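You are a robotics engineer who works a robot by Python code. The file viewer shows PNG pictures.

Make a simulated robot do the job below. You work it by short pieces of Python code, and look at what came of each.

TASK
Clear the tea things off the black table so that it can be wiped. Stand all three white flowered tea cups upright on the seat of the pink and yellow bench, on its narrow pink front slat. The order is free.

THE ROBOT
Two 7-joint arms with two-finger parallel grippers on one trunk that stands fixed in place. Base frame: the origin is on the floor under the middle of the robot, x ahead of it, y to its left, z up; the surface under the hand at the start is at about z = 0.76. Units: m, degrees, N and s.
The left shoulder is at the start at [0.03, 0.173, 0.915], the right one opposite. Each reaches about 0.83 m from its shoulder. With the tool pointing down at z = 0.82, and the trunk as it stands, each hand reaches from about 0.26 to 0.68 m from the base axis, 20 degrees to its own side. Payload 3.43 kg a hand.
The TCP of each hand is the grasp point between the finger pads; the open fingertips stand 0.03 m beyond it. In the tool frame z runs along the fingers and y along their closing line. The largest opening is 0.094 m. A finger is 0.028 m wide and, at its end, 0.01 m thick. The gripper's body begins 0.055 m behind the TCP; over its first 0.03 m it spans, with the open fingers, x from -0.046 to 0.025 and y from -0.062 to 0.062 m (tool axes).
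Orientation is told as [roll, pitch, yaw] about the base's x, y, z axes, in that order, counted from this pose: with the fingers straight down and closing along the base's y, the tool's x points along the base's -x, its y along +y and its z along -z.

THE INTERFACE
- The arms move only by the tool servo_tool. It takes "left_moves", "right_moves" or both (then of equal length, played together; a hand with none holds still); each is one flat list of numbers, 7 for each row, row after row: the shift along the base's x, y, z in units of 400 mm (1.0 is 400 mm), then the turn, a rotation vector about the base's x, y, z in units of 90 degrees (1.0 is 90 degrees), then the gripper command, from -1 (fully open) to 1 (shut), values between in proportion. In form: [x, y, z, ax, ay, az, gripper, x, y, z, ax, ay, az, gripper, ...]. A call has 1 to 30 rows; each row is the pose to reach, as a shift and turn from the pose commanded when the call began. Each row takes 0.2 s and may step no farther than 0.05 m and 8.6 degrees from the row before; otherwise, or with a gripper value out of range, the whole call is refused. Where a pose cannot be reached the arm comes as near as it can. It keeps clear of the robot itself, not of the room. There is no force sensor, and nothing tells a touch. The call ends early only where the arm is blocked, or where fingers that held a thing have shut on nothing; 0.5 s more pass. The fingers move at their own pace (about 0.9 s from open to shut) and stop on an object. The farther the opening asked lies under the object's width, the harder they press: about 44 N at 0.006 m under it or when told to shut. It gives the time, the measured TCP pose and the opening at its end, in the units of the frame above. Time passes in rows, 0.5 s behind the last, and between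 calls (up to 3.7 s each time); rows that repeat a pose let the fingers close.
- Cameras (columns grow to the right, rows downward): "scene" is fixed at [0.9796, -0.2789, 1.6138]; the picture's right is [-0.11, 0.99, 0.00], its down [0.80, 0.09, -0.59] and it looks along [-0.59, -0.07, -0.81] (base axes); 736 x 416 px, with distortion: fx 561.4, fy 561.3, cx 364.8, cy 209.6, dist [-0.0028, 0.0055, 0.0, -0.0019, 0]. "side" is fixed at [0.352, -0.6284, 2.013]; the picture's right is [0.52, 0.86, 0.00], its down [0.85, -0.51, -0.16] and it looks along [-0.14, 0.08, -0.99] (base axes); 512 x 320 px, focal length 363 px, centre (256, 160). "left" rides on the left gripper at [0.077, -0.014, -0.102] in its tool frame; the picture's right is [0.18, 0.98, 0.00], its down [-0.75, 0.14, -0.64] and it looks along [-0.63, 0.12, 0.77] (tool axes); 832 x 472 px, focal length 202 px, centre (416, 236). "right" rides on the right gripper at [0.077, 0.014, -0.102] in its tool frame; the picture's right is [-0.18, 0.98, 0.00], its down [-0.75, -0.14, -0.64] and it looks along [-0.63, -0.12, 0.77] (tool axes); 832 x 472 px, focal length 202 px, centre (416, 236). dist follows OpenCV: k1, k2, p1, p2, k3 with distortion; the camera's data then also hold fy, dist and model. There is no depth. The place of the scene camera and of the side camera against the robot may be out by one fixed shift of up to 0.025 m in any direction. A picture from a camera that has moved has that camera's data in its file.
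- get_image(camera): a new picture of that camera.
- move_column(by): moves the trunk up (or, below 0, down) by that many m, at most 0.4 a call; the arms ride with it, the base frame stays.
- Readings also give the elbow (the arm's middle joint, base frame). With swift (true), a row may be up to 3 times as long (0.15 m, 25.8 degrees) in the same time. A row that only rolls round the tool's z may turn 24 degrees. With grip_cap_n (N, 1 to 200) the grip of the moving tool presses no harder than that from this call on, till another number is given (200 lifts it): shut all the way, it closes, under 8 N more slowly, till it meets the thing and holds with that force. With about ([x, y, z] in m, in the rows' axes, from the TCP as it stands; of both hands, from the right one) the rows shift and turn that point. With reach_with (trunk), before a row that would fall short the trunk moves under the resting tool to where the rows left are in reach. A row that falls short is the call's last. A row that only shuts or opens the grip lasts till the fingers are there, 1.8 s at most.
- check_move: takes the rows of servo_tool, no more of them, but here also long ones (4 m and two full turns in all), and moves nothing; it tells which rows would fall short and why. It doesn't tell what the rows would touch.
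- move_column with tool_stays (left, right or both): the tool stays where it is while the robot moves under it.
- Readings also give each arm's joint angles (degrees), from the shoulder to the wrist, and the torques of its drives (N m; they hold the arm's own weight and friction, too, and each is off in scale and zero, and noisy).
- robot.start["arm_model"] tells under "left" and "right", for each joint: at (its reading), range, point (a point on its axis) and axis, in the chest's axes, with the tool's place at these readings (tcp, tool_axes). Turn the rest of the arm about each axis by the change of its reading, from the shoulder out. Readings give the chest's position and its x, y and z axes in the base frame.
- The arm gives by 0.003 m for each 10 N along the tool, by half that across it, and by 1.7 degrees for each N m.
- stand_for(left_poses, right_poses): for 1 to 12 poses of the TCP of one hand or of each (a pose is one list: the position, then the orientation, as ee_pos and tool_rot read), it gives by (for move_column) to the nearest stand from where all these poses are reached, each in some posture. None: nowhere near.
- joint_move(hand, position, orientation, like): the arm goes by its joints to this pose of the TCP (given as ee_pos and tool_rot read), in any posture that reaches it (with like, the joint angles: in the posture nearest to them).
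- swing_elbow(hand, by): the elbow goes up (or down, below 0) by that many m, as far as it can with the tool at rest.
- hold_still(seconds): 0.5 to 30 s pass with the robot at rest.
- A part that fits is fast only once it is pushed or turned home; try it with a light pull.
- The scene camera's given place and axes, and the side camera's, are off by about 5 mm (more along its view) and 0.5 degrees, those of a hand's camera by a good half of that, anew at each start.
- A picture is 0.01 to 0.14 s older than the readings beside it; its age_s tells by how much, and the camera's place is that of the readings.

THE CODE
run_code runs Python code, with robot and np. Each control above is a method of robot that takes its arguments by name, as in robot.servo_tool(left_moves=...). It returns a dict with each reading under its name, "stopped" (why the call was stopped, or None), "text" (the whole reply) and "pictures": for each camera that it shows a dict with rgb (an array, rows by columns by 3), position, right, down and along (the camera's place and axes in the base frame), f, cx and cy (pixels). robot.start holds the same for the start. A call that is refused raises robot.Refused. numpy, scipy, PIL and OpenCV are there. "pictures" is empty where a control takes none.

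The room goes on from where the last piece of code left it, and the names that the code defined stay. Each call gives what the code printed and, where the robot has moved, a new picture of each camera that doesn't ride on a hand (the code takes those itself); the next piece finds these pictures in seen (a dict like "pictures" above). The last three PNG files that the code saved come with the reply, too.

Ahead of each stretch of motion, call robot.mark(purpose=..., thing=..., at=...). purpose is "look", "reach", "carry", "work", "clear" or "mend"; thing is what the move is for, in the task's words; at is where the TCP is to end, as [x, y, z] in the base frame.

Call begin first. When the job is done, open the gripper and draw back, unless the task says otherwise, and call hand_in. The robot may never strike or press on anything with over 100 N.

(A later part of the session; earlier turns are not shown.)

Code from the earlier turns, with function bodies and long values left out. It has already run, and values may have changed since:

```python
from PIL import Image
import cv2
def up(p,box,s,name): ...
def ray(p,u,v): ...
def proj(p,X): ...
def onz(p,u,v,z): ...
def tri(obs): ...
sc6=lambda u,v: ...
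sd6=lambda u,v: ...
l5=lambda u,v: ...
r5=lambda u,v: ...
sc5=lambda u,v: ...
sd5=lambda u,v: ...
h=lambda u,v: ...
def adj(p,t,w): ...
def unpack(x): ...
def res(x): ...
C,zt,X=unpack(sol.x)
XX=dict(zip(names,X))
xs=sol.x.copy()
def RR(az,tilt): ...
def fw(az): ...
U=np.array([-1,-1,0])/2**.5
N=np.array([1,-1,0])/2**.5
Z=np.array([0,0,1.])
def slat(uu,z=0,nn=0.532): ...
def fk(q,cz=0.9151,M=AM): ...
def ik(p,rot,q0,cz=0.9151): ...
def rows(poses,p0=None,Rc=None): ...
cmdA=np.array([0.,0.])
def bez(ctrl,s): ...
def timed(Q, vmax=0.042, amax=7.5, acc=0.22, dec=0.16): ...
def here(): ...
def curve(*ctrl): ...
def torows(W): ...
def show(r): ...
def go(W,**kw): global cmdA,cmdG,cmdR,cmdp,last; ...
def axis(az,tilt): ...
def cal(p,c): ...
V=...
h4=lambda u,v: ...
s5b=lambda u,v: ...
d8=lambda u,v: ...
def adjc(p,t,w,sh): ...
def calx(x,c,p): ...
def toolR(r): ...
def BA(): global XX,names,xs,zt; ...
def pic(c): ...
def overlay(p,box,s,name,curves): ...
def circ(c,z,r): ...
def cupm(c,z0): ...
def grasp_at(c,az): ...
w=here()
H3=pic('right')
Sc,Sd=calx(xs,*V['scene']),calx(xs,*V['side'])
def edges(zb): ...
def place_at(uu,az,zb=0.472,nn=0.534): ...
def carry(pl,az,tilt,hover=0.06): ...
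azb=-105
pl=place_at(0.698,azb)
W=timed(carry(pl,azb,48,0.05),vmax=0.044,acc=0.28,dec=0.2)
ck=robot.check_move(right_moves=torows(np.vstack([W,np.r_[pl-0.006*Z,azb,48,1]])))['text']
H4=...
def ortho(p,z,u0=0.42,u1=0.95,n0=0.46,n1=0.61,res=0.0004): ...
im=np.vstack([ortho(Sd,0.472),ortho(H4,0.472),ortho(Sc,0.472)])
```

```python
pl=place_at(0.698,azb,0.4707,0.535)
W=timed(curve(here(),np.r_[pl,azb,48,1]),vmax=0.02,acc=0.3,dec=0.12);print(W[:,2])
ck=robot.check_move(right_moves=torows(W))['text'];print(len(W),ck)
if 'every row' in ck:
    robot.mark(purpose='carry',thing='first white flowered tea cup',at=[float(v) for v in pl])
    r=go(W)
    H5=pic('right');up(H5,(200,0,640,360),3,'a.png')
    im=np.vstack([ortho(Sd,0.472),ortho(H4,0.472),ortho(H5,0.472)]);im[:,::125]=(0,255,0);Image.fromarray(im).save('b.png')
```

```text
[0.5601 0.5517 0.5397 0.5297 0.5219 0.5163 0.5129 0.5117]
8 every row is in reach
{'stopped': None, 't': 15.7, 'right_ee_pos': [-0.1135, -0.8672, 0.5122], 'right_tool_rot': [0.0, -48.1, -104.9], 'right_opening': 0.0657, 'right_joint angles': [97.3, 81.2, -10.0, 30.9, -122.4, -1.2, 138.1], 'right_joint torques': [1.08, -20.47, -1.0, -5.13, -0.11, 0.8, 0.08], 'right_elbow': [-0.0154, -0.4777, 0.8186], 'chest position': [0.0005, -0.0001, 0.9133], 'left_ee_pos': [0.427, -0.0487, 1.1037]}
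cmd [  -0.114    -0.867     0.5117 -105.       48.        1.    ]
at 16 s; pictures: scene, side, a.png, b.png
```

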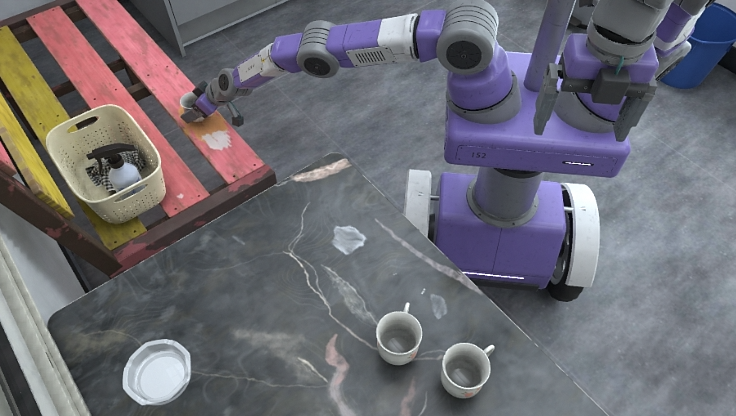

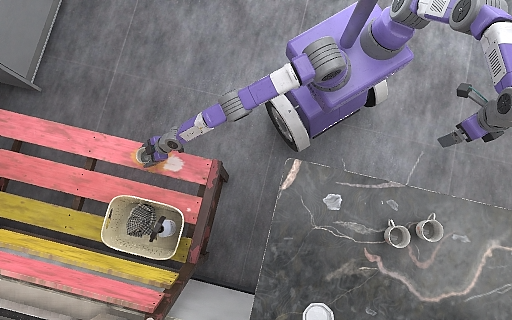

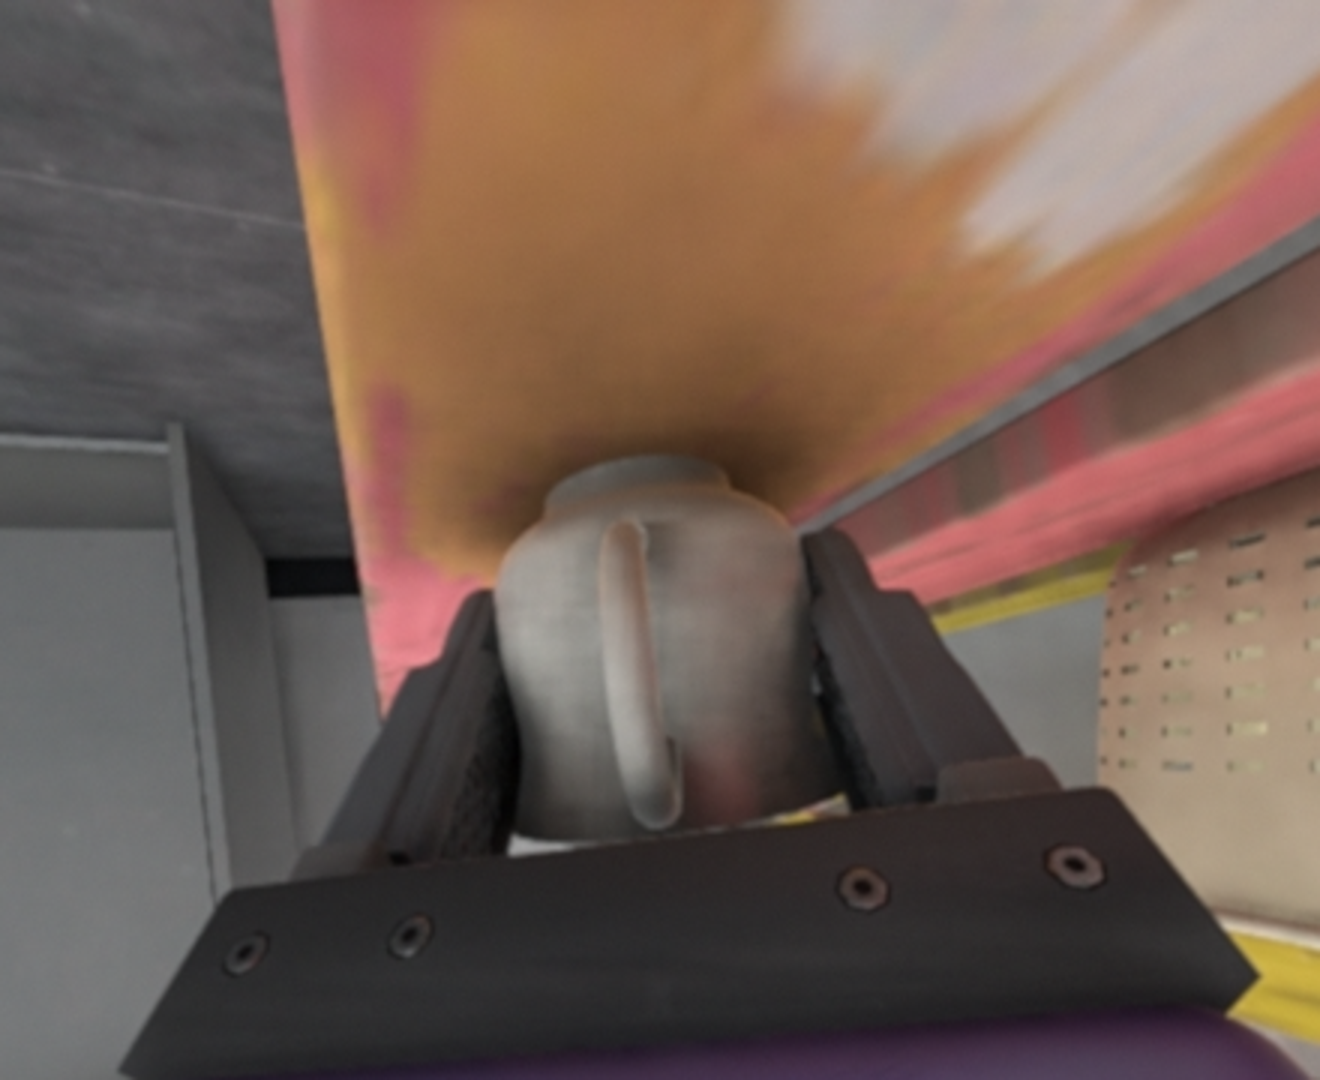

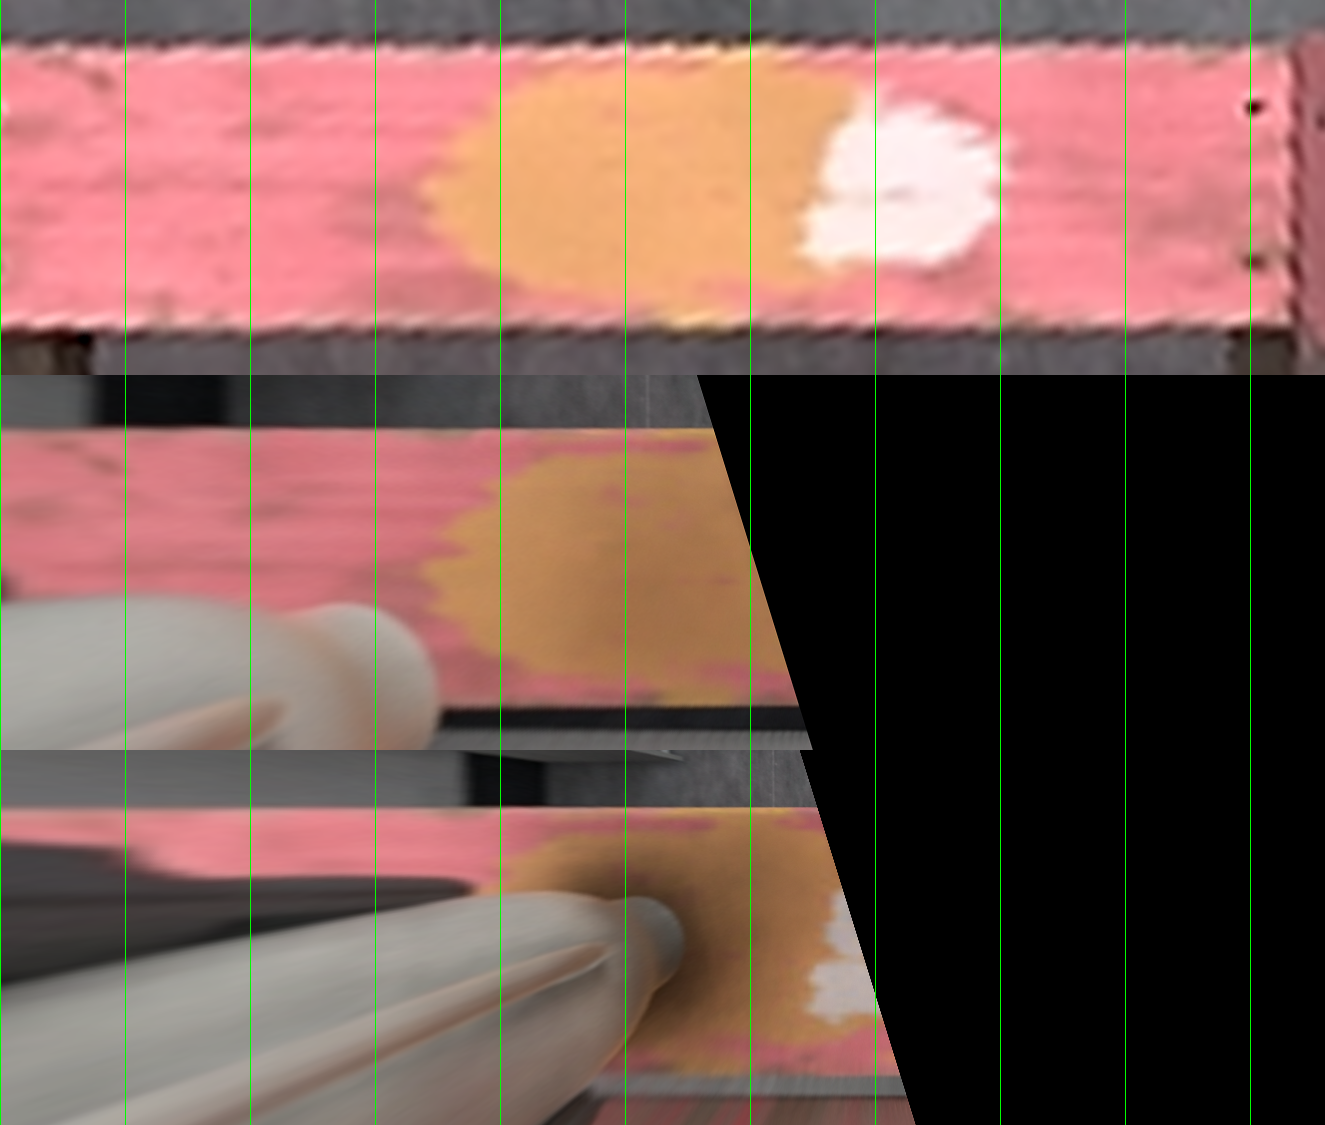

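```python
w=here();w[2]-=0.002;w2=w.copy();w2[5]=-0.88
robot.mark(purpose='clear',thing='first white flowered tea cup',at=[float(v) for v in w[:3]])
r=go([w,w2])
H6=pic('right');up(H6,(200,0,640,360),3,'a.png')
def back(g,az,tilt,stand=0.08,gr=-0.88):
    h0=here();a0=axis(*cmdA);a=axis(az,tilt)
    mid=np.r_[0.25,-0.60,0.86,(h0[3]+az)/2,(tilt+h0[4])/2,gr]
    d=np.array([0.13,0.125,0.075,(az-h0[3])/4,(tilt-h0[4])/4,0])
    e=np.r_[g-stand*a,az,tilt,gr]
    return np.vstack([curve(h0,h0+np.r_[-0.11*a0+0.06*Z,0,0,0],mid-d,mid),curve(mid,mid+d,e+np.r_[-0.06*a+0.025*Z,0,0,0],e)])
az,tilt=-21,48
g2=grasp_at(XX['cup2'],az)
W=timed(back(g2,az,tilt),vmax=0.046,acc=0.25,dec=0.22);print(W)
print(robot.check_move(right_moves=torows(W))['text'])
```

```text
{'stopped': None, 't': 16.5, 'right_ee_pos': [-0.1139, -0.8661, 0.5095], 'right_tool_rot': [0.1, -48.1, -104.9], 'right_opening': 0.0885, 'right_joint angles': [96.9, 81.9, -11.9, 29.9, -121.6, -1.8, 139.3], 'right_joint torques': [0.46, -19.41, -1.16, -5.14, -0.08, 0.73, 0.1], 'right_elbow': [-0.015, -0.4802, 0.8124], 'chest position': [0.0005, 0.0001, 0.9133], 'left_ee_pos': [0.4269, -0.0484, 1.1038]}
cmd [  -0.114    -0.867     0.5097 -105.       48.       -0.88  ]
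[[  -0.113    -0.8638    0.5152 -104.988    48.       -0.88  ]
 [  -0.1092   -0.855     0.5304 -104.8363   48.       -0.88  ]
 [  -0.1001   -0.8411    0.5545 -104.2473   48.       -0.88  ]
 [  -0.0828   -0.823     0.5866 -102.8491   48.       -0.88  ]
 [  -0.0586   -0.8038    0.6204 -100.6562   48.       -0.88  ]
 [  -0.031    -0.7853    0.652   -97.9703   48.       -0.88  ]
 [  -0.001    -0.7671    0.6817  -94.9017   48.       -0.88  ]
 [   0.0304   -0.7489    0.7096  -91.5205   48.       -0.88  ]
 [   0.063    -0.7303    0.736   -87.8713   48.       -0.88  ]
 [   0.0962   -0.711     0.761   -83.9826   48.       -0.88  ]
 [   0.1298   -0.6906    0.7846  -79.8724   48.       -0.88  ]
 [   0.1634   -0.6688    0.807   -75.5514   48.       -0.88  ]
 [   0.1965   -0.6452    0.828   -71.0272   48.       -0.88  ]
 [   0.2289   -0.6192    0.8476  -66.3077   48.       -0.88  ]
 [   0.2598   -0.5904    0.8654  -61.4287   48.       -0.88  ]
 [   0.2895   -0.5587    0.8799  -56.6887   48.       -0.88  ]
 [   0.3184   -0.525     0.8912  -52.1636   48.       -0.88  ]
 [   0.3467   -0.4898    0.8997  -47.8304   48.       -0.88  ]
 [   0.3744   -0.4538    0.9057  -43.6687   48.       -0.88  ]
 [   0.4017   -0.4172    0.9093  -39.6629   48.       -0.88  ]
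 [   0.4289   -0.3803    0.9106  -35.8033   48.       -0.88  ]
 [   0.4561   -0.3434    0.9093  -32.0877   48.       -0.88  ]
 [   0.4837   -0.307     0.905   -28.5275   48.       -0.88  ]
 [   0.5113   -0.2729    0.8967  -25.2533   48.       -0.88  ]
 [   0.5346   -0.2483    0.8852  -22.8634   48.       -0.88  ]
 [   0.5523   -0.2352    0.8718  -21.4884   48.       -0.88  ]
 [   0.5625   -0.2325    0.8602  -21.0378   48.       -0.88  ]
 [   0.5658   -0.2332    0.8555  -21.       48.       -0.88  ]]
every row is in reach
at 17 s; pictures: scene, side, a.png
```

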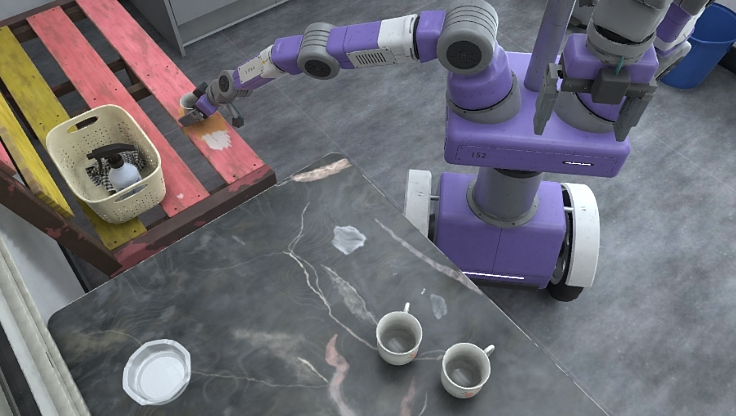

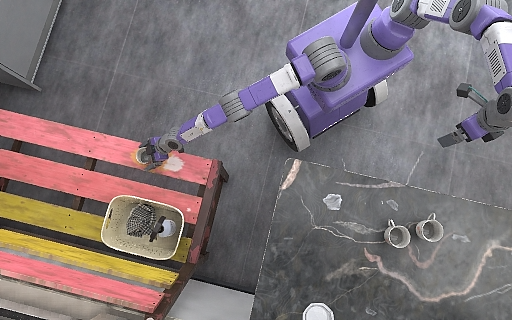

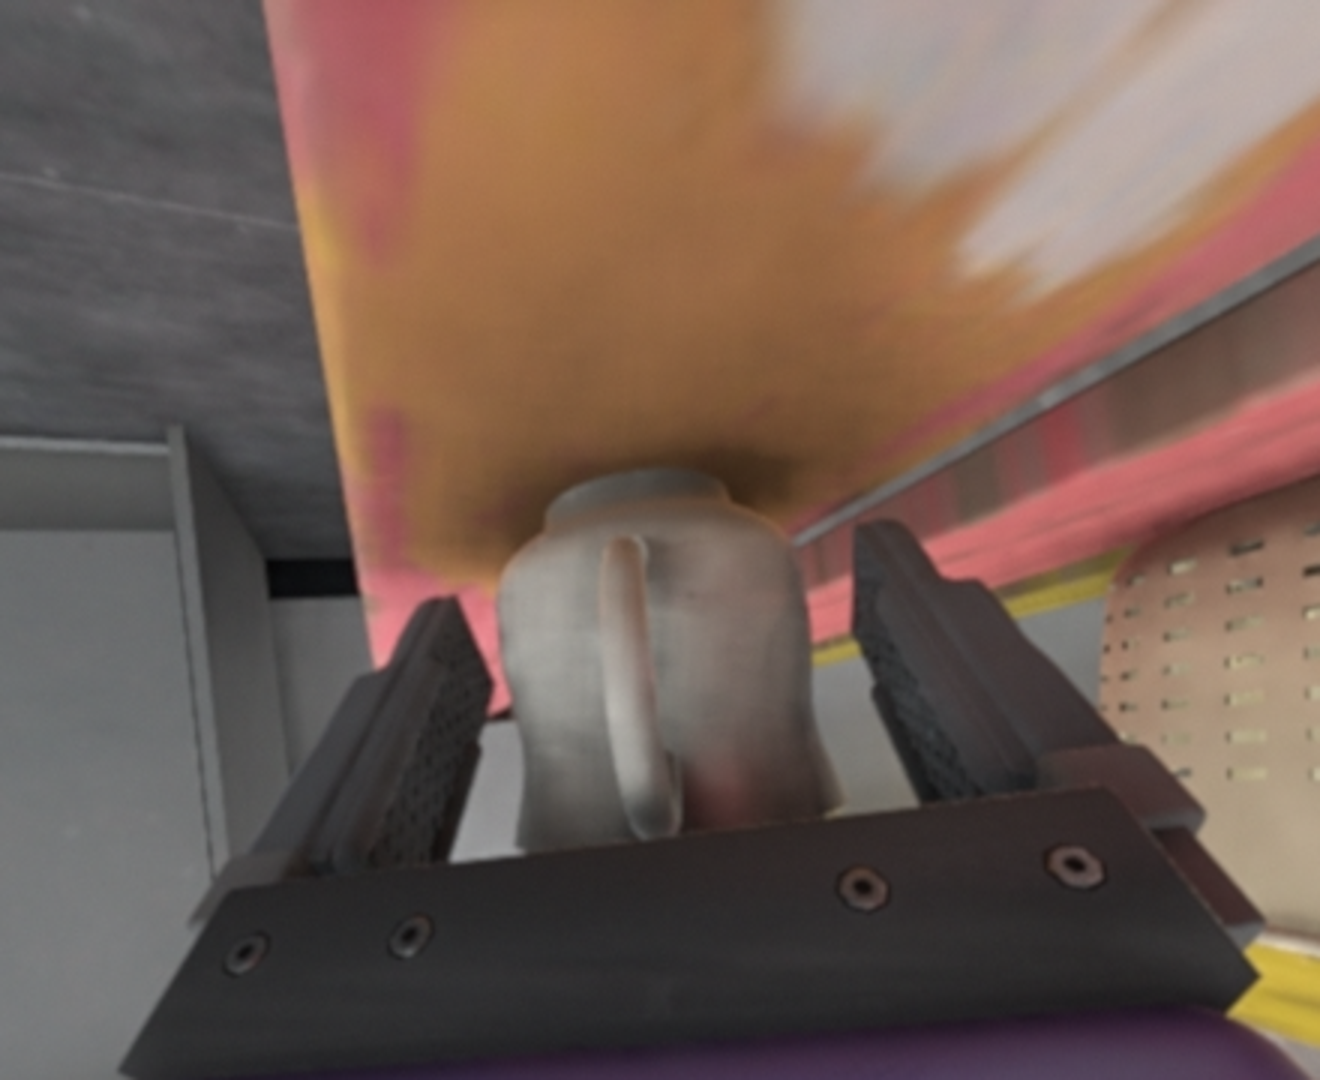

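```python
robot.mark(purpose='reach',thing='second white flowered tea cup',at=[float(v) for v in g2])
r=go(W)
H7=pic('right');overlay(H7,(250,0,832,300),3,'a.png',cupm(XX['cup2'],zt)+cupm(XX['cup3'],zt))
overlay(pic('scene'),(320,180,560,416),5,'b.png',[circ(XX[k],0.824,0.034) for k in('cup2','cup3')])
up(pic('side'),(70,90,270,240),6,'c.png')
```

```text
{'stopped': None, 't': 23.3, 'right_ee_pos': [0.5656, -0.2332, 0.854], 'right_tool_rot': [-0.3, -47.9, -20.9], 'right_opening': 0.0885, 'right_joint angles': [-51.5, 45.0, -65.5, 113.0, -31.1, -3.4, 56.6], 'right_joint torques': [-5.29, -8.64, -2.98, -4.45, 0.02, -0.56, 0.11], 'right_elbow': [0.2048, -0.091, 1.1754], 'chest position': [0.0002, -0.0003, 0.9147], 'left_ee_pos': [0.427, -0.0485, 1.1038]}
cmd [  0.5658  -0.2332   0.8555 -21.      48.      -0.88  ]
at 23 s; pictures: scene, side, a.png, b.png, c.png
```

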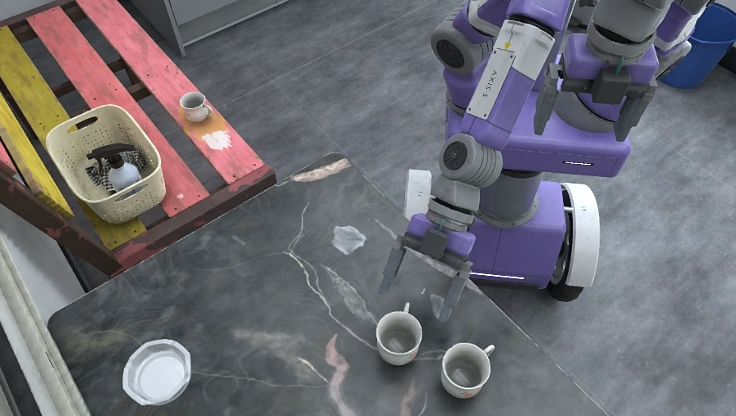

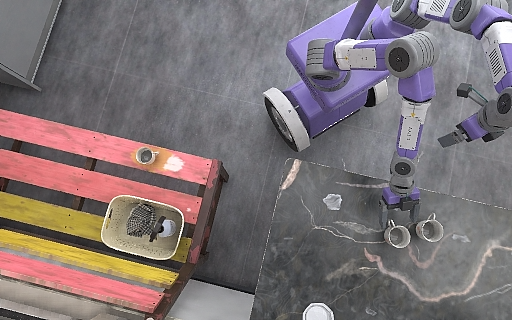

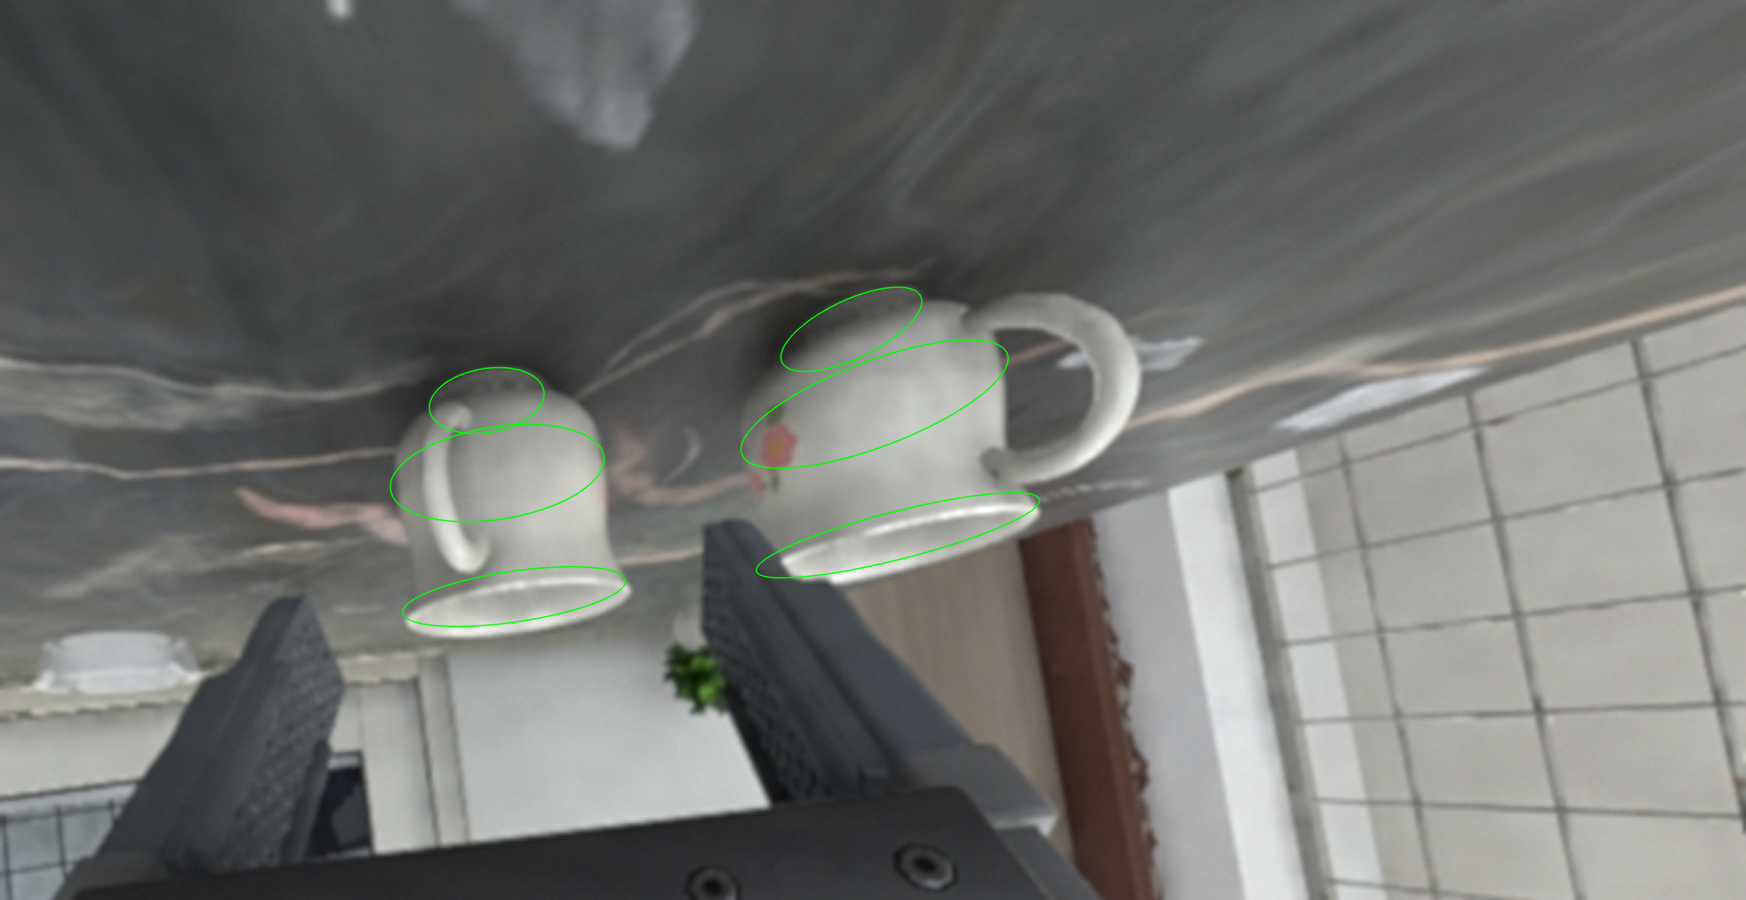

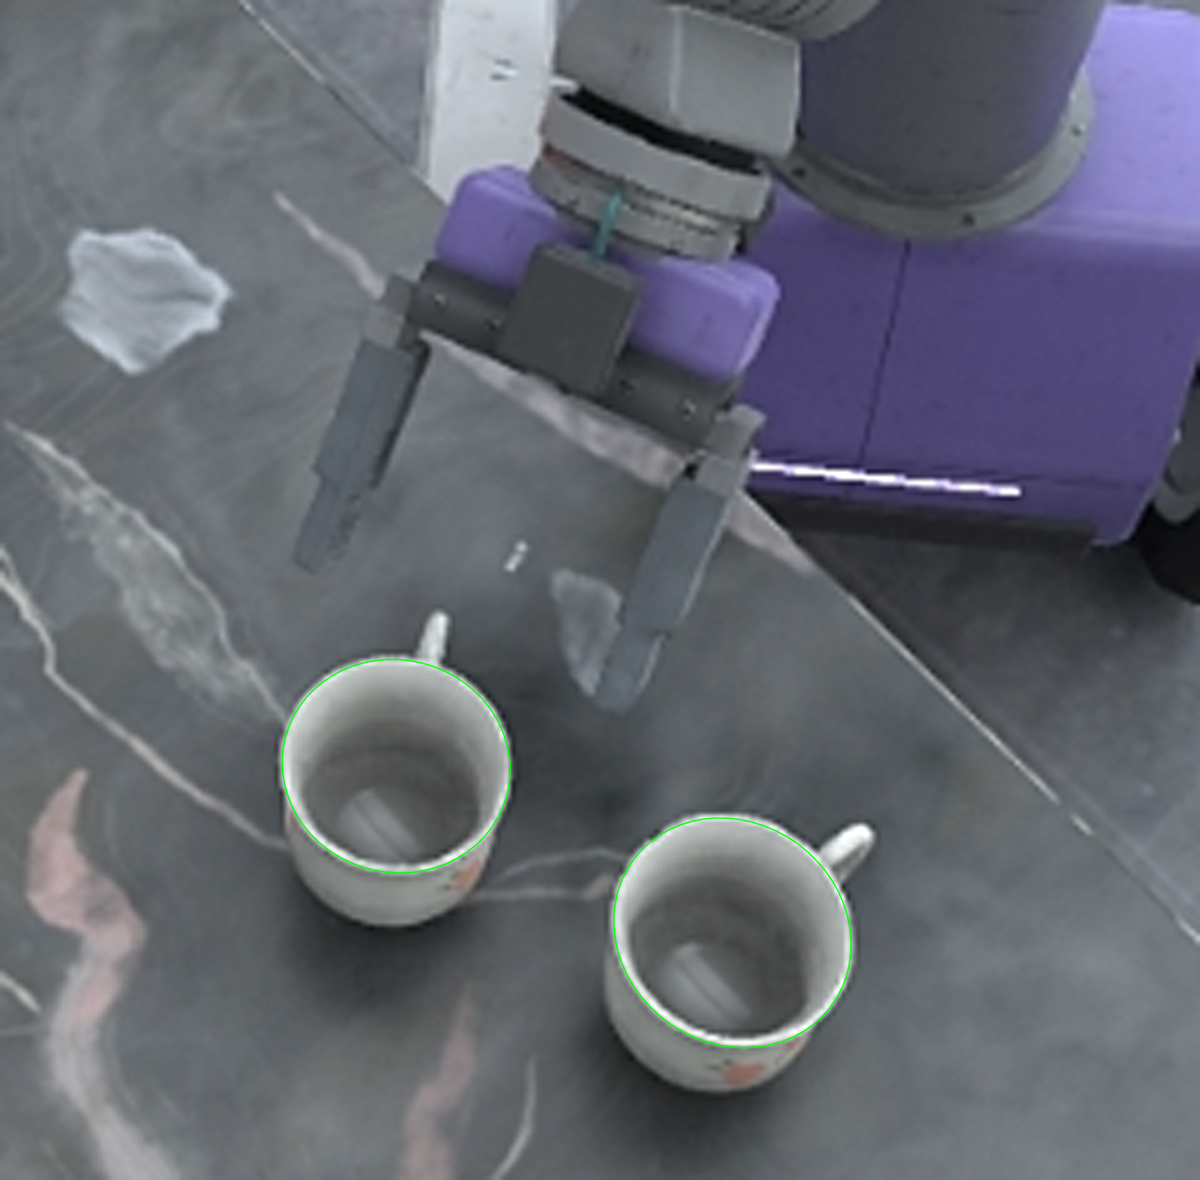

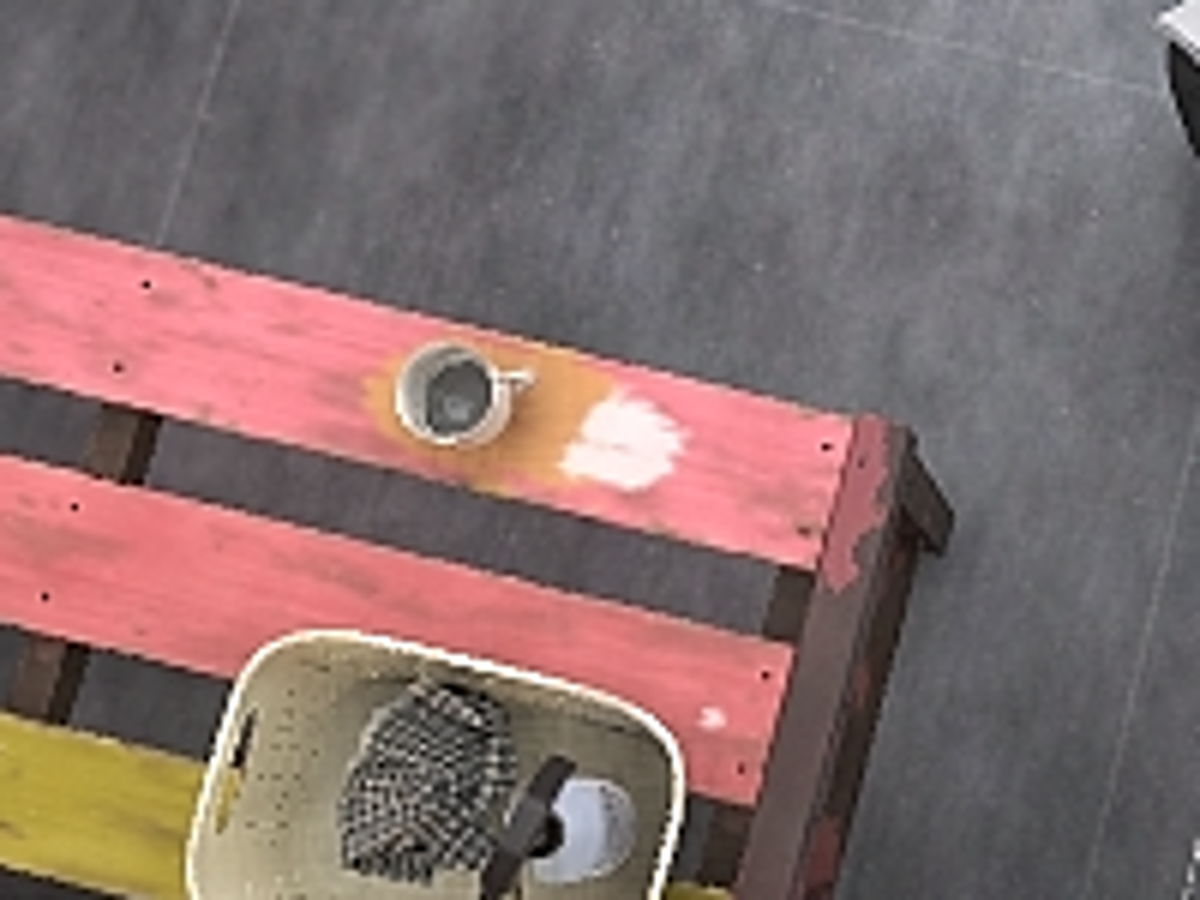

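```python
W=timed(curve(here(),np.r_[g2,az,tilt,-0.88]),vmax=0.022,acc=0.2,dec=0.16)
n=len(W);s=np.arange(1,n+1)/n;s=(1-np.cos(np.pi*s))/2
lm=[]
for k in s: lm+=[float(v) for v in np.r_[np.array([-0.03,0.23,0])*k/0.4,0,0,0,-1]]
ck=robot.check_move(right_moves=torows(W),left_moves=lm)['text'];print(n,ck)
if 'every row' in ck:
    robot.mark(purpose='reach',thing='second white flowered tea cup',at=[float(v) for v in g2])
    r=go(W,left_moves=lm)
    overlay(pic('right'),(200,0,640,360),3,'a.png',cupm(XX['cup2'],zt))
    overlay(pic('scene'),(320,180,560,416),5,'b.png',[circ(XX[k],0.824,0.034) for k in('cup2','cup3')])
```

```text
9 every row is in reach
{'stopped': None, 't': 25.5, 'right_ee_pos': [0.6217, -0.2539, 0.8009], 'right_tool_rot': [-0.3, -47.9, -21.0], 'right_opening': 0.0885, 'right_joint angles': [-36.0, 53.3, -56.0, 100.5, -30.2, -5.5, 56.9], 'right_joint torques': [-6.14, -11.75, -3.28, -4.14, -0.01, -0.55, 0.07], 'right_elbow': [0.2665, -0.1085, 1.129], 'chest position': [0.0001, -0.0002, 0.9147], 'left_ee_pos': [0.3962, 0.1806, 1.1016]}
cmd [  0.6213  -0.2545   0.802  -21.      48.      -0.88  ]
at 26 s; pictures: scene, side, a.png, b.png
```

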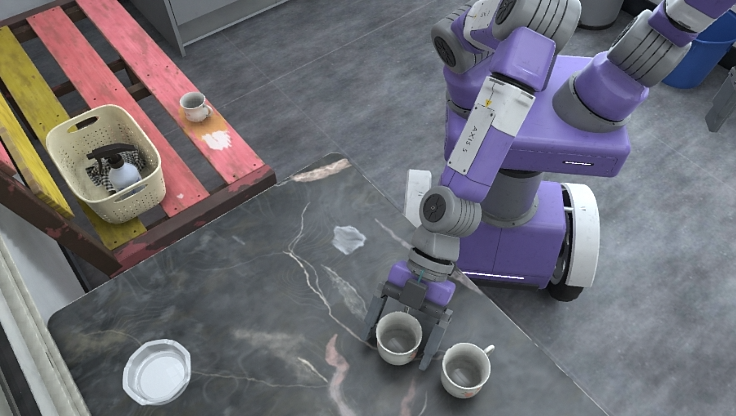

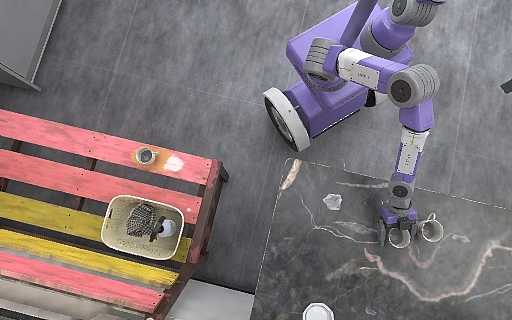

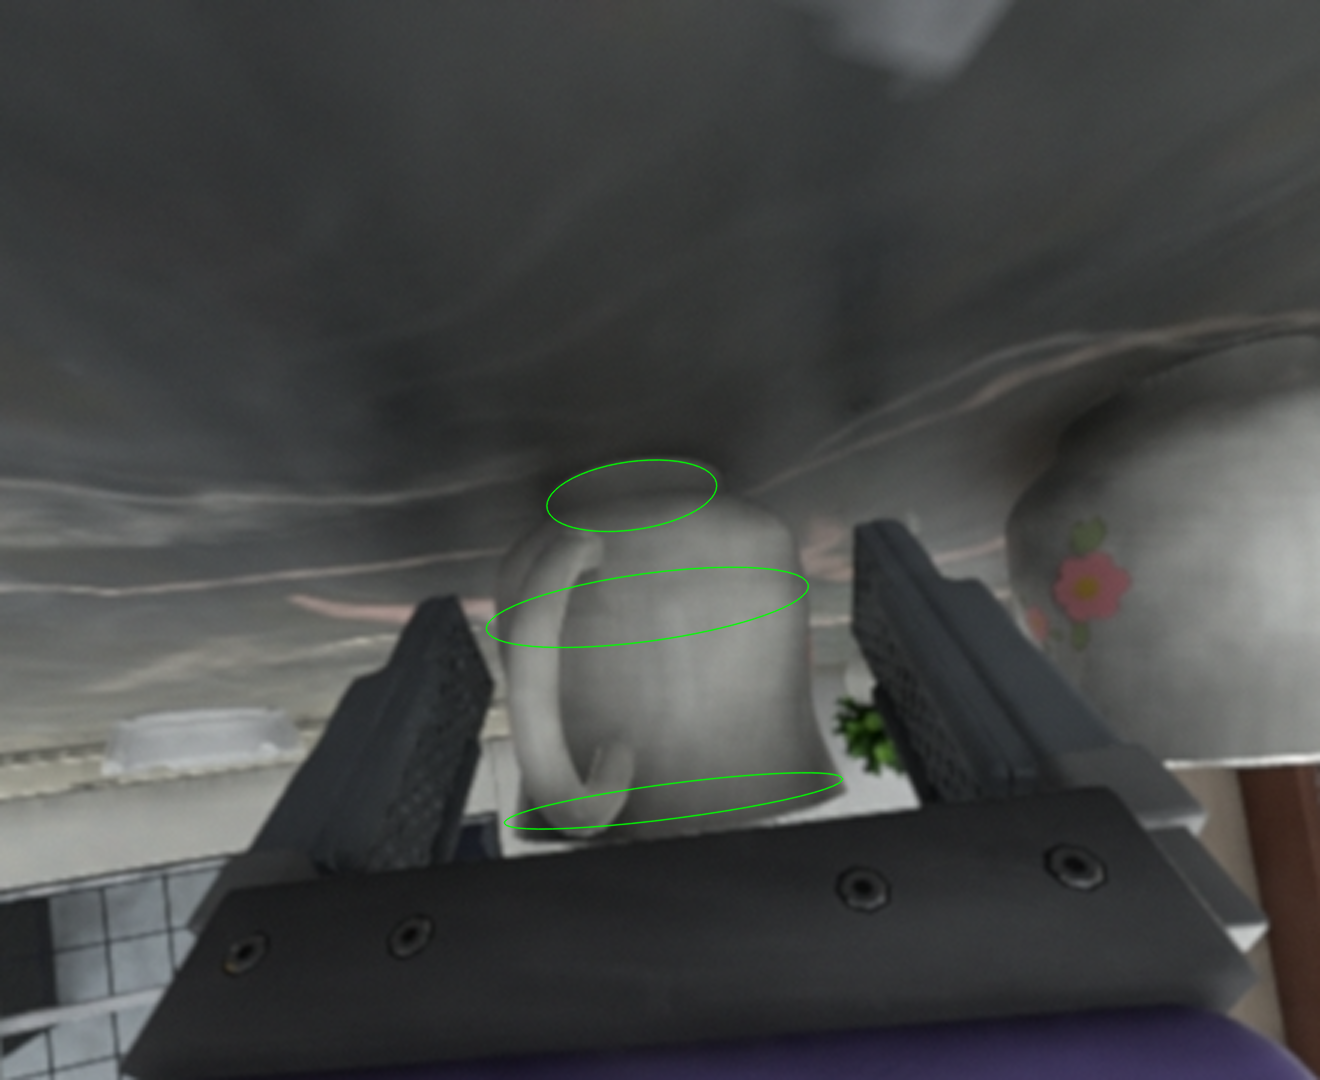

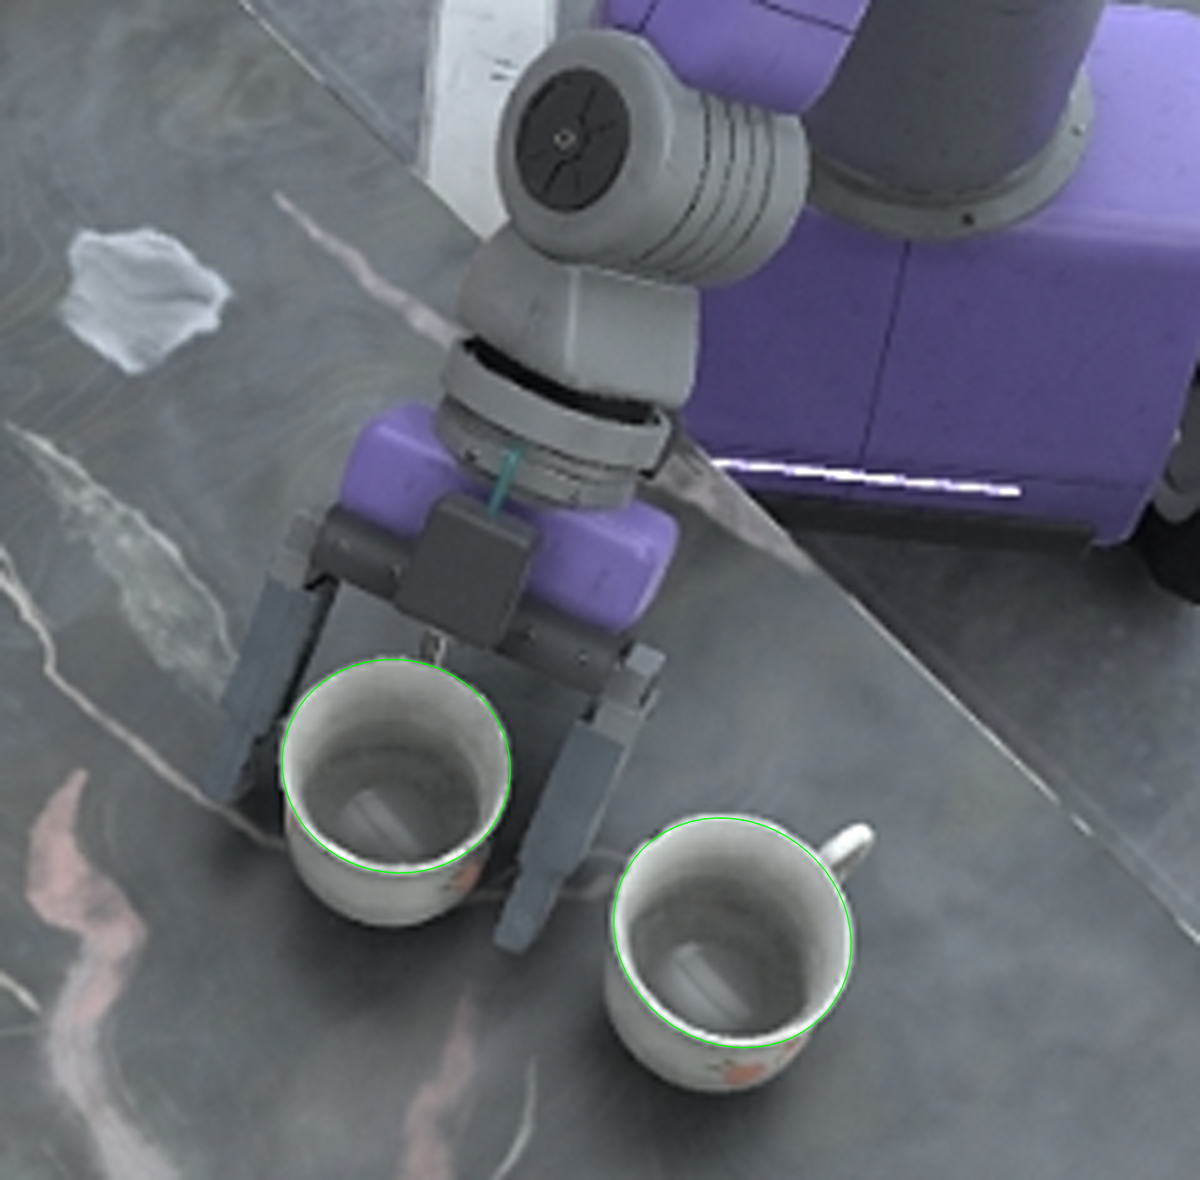

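```python
w=here();w[5]=1
r=go([w],grip_cap_n=20);zg=r['right_ee_pos'][2]
def carry(pl,az,tilt,hover=0.06):
    h0=here();mid=np.r_[0.30,-0.60,0.865,(h0[3]+az)/2-5,tilt,1]
    d=np.array([-0.15,-0.115,-0.035,(az-h0[3])/4,0,0])
    e=np.r_[pl+hover*Z-0.15*hover*fw(az),az,tilt,1]
    return np.vstack([curve(h0,h0+[0,0,0.13,0,0,0],mid-d,mid),curve(mid,mid+d,e+np.r_[0.17*Z-0.025*fw(az),0,0,0],e)])
azb=-112
pl=place_at(0.591,azb,0.4705,0.535);W=timed(carry(pl,azb,48,0.05),vmax=0.046,acc=0.28,dec=0.2)
ck=robot.check_move(right_moves=torows(np.vstack([W,np.r_[pl-0.003*Z,azb,48,1]])))['text'];print(len(W),ck);print(W[8:22,:4])
if 'every row' in ck and 0.06<r['right_opening']<0.07:
    robot.mark(purpose='carry',thing='second white flowered tea cup',at=[float(v) for v in pl])
    r=go(W)
    Hh=pic('right');overlay(Hh,(150,0,640,360),3,'a.png',cupm(slat(0.698,0,0.535),0.472)+[circ(slat(0.591,0,0.535),0.472,0.019)])
    up(pic('scene'),(140,60,320,220),6,'b.png')
    up(pic('side'),(110,110,250,210),8,'c.png')
```

```text
{'stopped': None, 't': 27.4, 'right_ee_pos': [0.6217, -0.2539, 0.8009], 'right_tool_rot': [-0.2, -47.9, -21.0], 'right_opening': 0.0667, 'right_joint angles': [-36.0, 53.3, -56.0, 100.6, -30.2, -5.5, 56.9], 'right_joint torques': [-6.01, -12.2, -3.06, -4.27, 0.04, -0.52, 0.1], 'right_elbow': [0.2665, -0.1085, 1.129], 'chest position': [0.0002, -0.0003, 0.9147], 'left_ee_pos': [0.3964, 0.1801, 1.1016]}
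cmd [  0.6213  -0.2545   0.802  -21.      48.       1.    ]
27 every row is in reach
[[   0.4363   -0.4739    0.8915  -50.4439]
 [   0.4046   -0.5065    0.8867  -55.4006]
 [   0.3721   -0.5381    0.8808  -60.4502]
 [   0.3386   -0.5684    0.8738  -65.6133]
 [   0.3038   -0.597     0.8659  -70.9198]
 [   0.2677   -0.6235    0.8566  -76.2682]
 [   0.2308   -0.6477    0.8447  -81.4445]
 [   0.1935   -0.6697    0.8301  -86.4156]
 [   0.1564   -0.6898    0.8126  -91.1474]
 [   0.1199   -0.708     0.7919  -95.598 ]
 [   0.0848   -0.7245    0.7677  -99.7123]
 [   0.0519   -0.7392    0.7396 -103.4151]
 [   0.0223   -0.7522    0.7074 -106.606 ]
 [  -0.0026   -0.7635    0.6708 -109.1598]]
{'stopped': None, 't': 33.1, 'right_ee_pos': [-0.0357, -0.7843, 0.5597], 'right_tool_rot': [0.2, -47.9, -112.0], 'right_opening': 0.0667, 'right_joint angles': [58.9, 72.0, -57.7, 81.2, -18.9, -19.7, 82.4], 'right_joint torques': [-2.04, -16.91, -6.48, -0.76, 0.4, -0.16, 0.04], 'right_elbow': [0.1643, -0.4668, 0.8921], 'chest position': [0.0011, 0.0009, 0.914], 'left_ee_pos': [0.3949, 0.1821, 1.1046]}
cmd [  -0.0349   -0.7846    0.5615 -112.       48.        1.    ]
at 33 s; pictures: scene, side, a.png, b.png, c.png
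```

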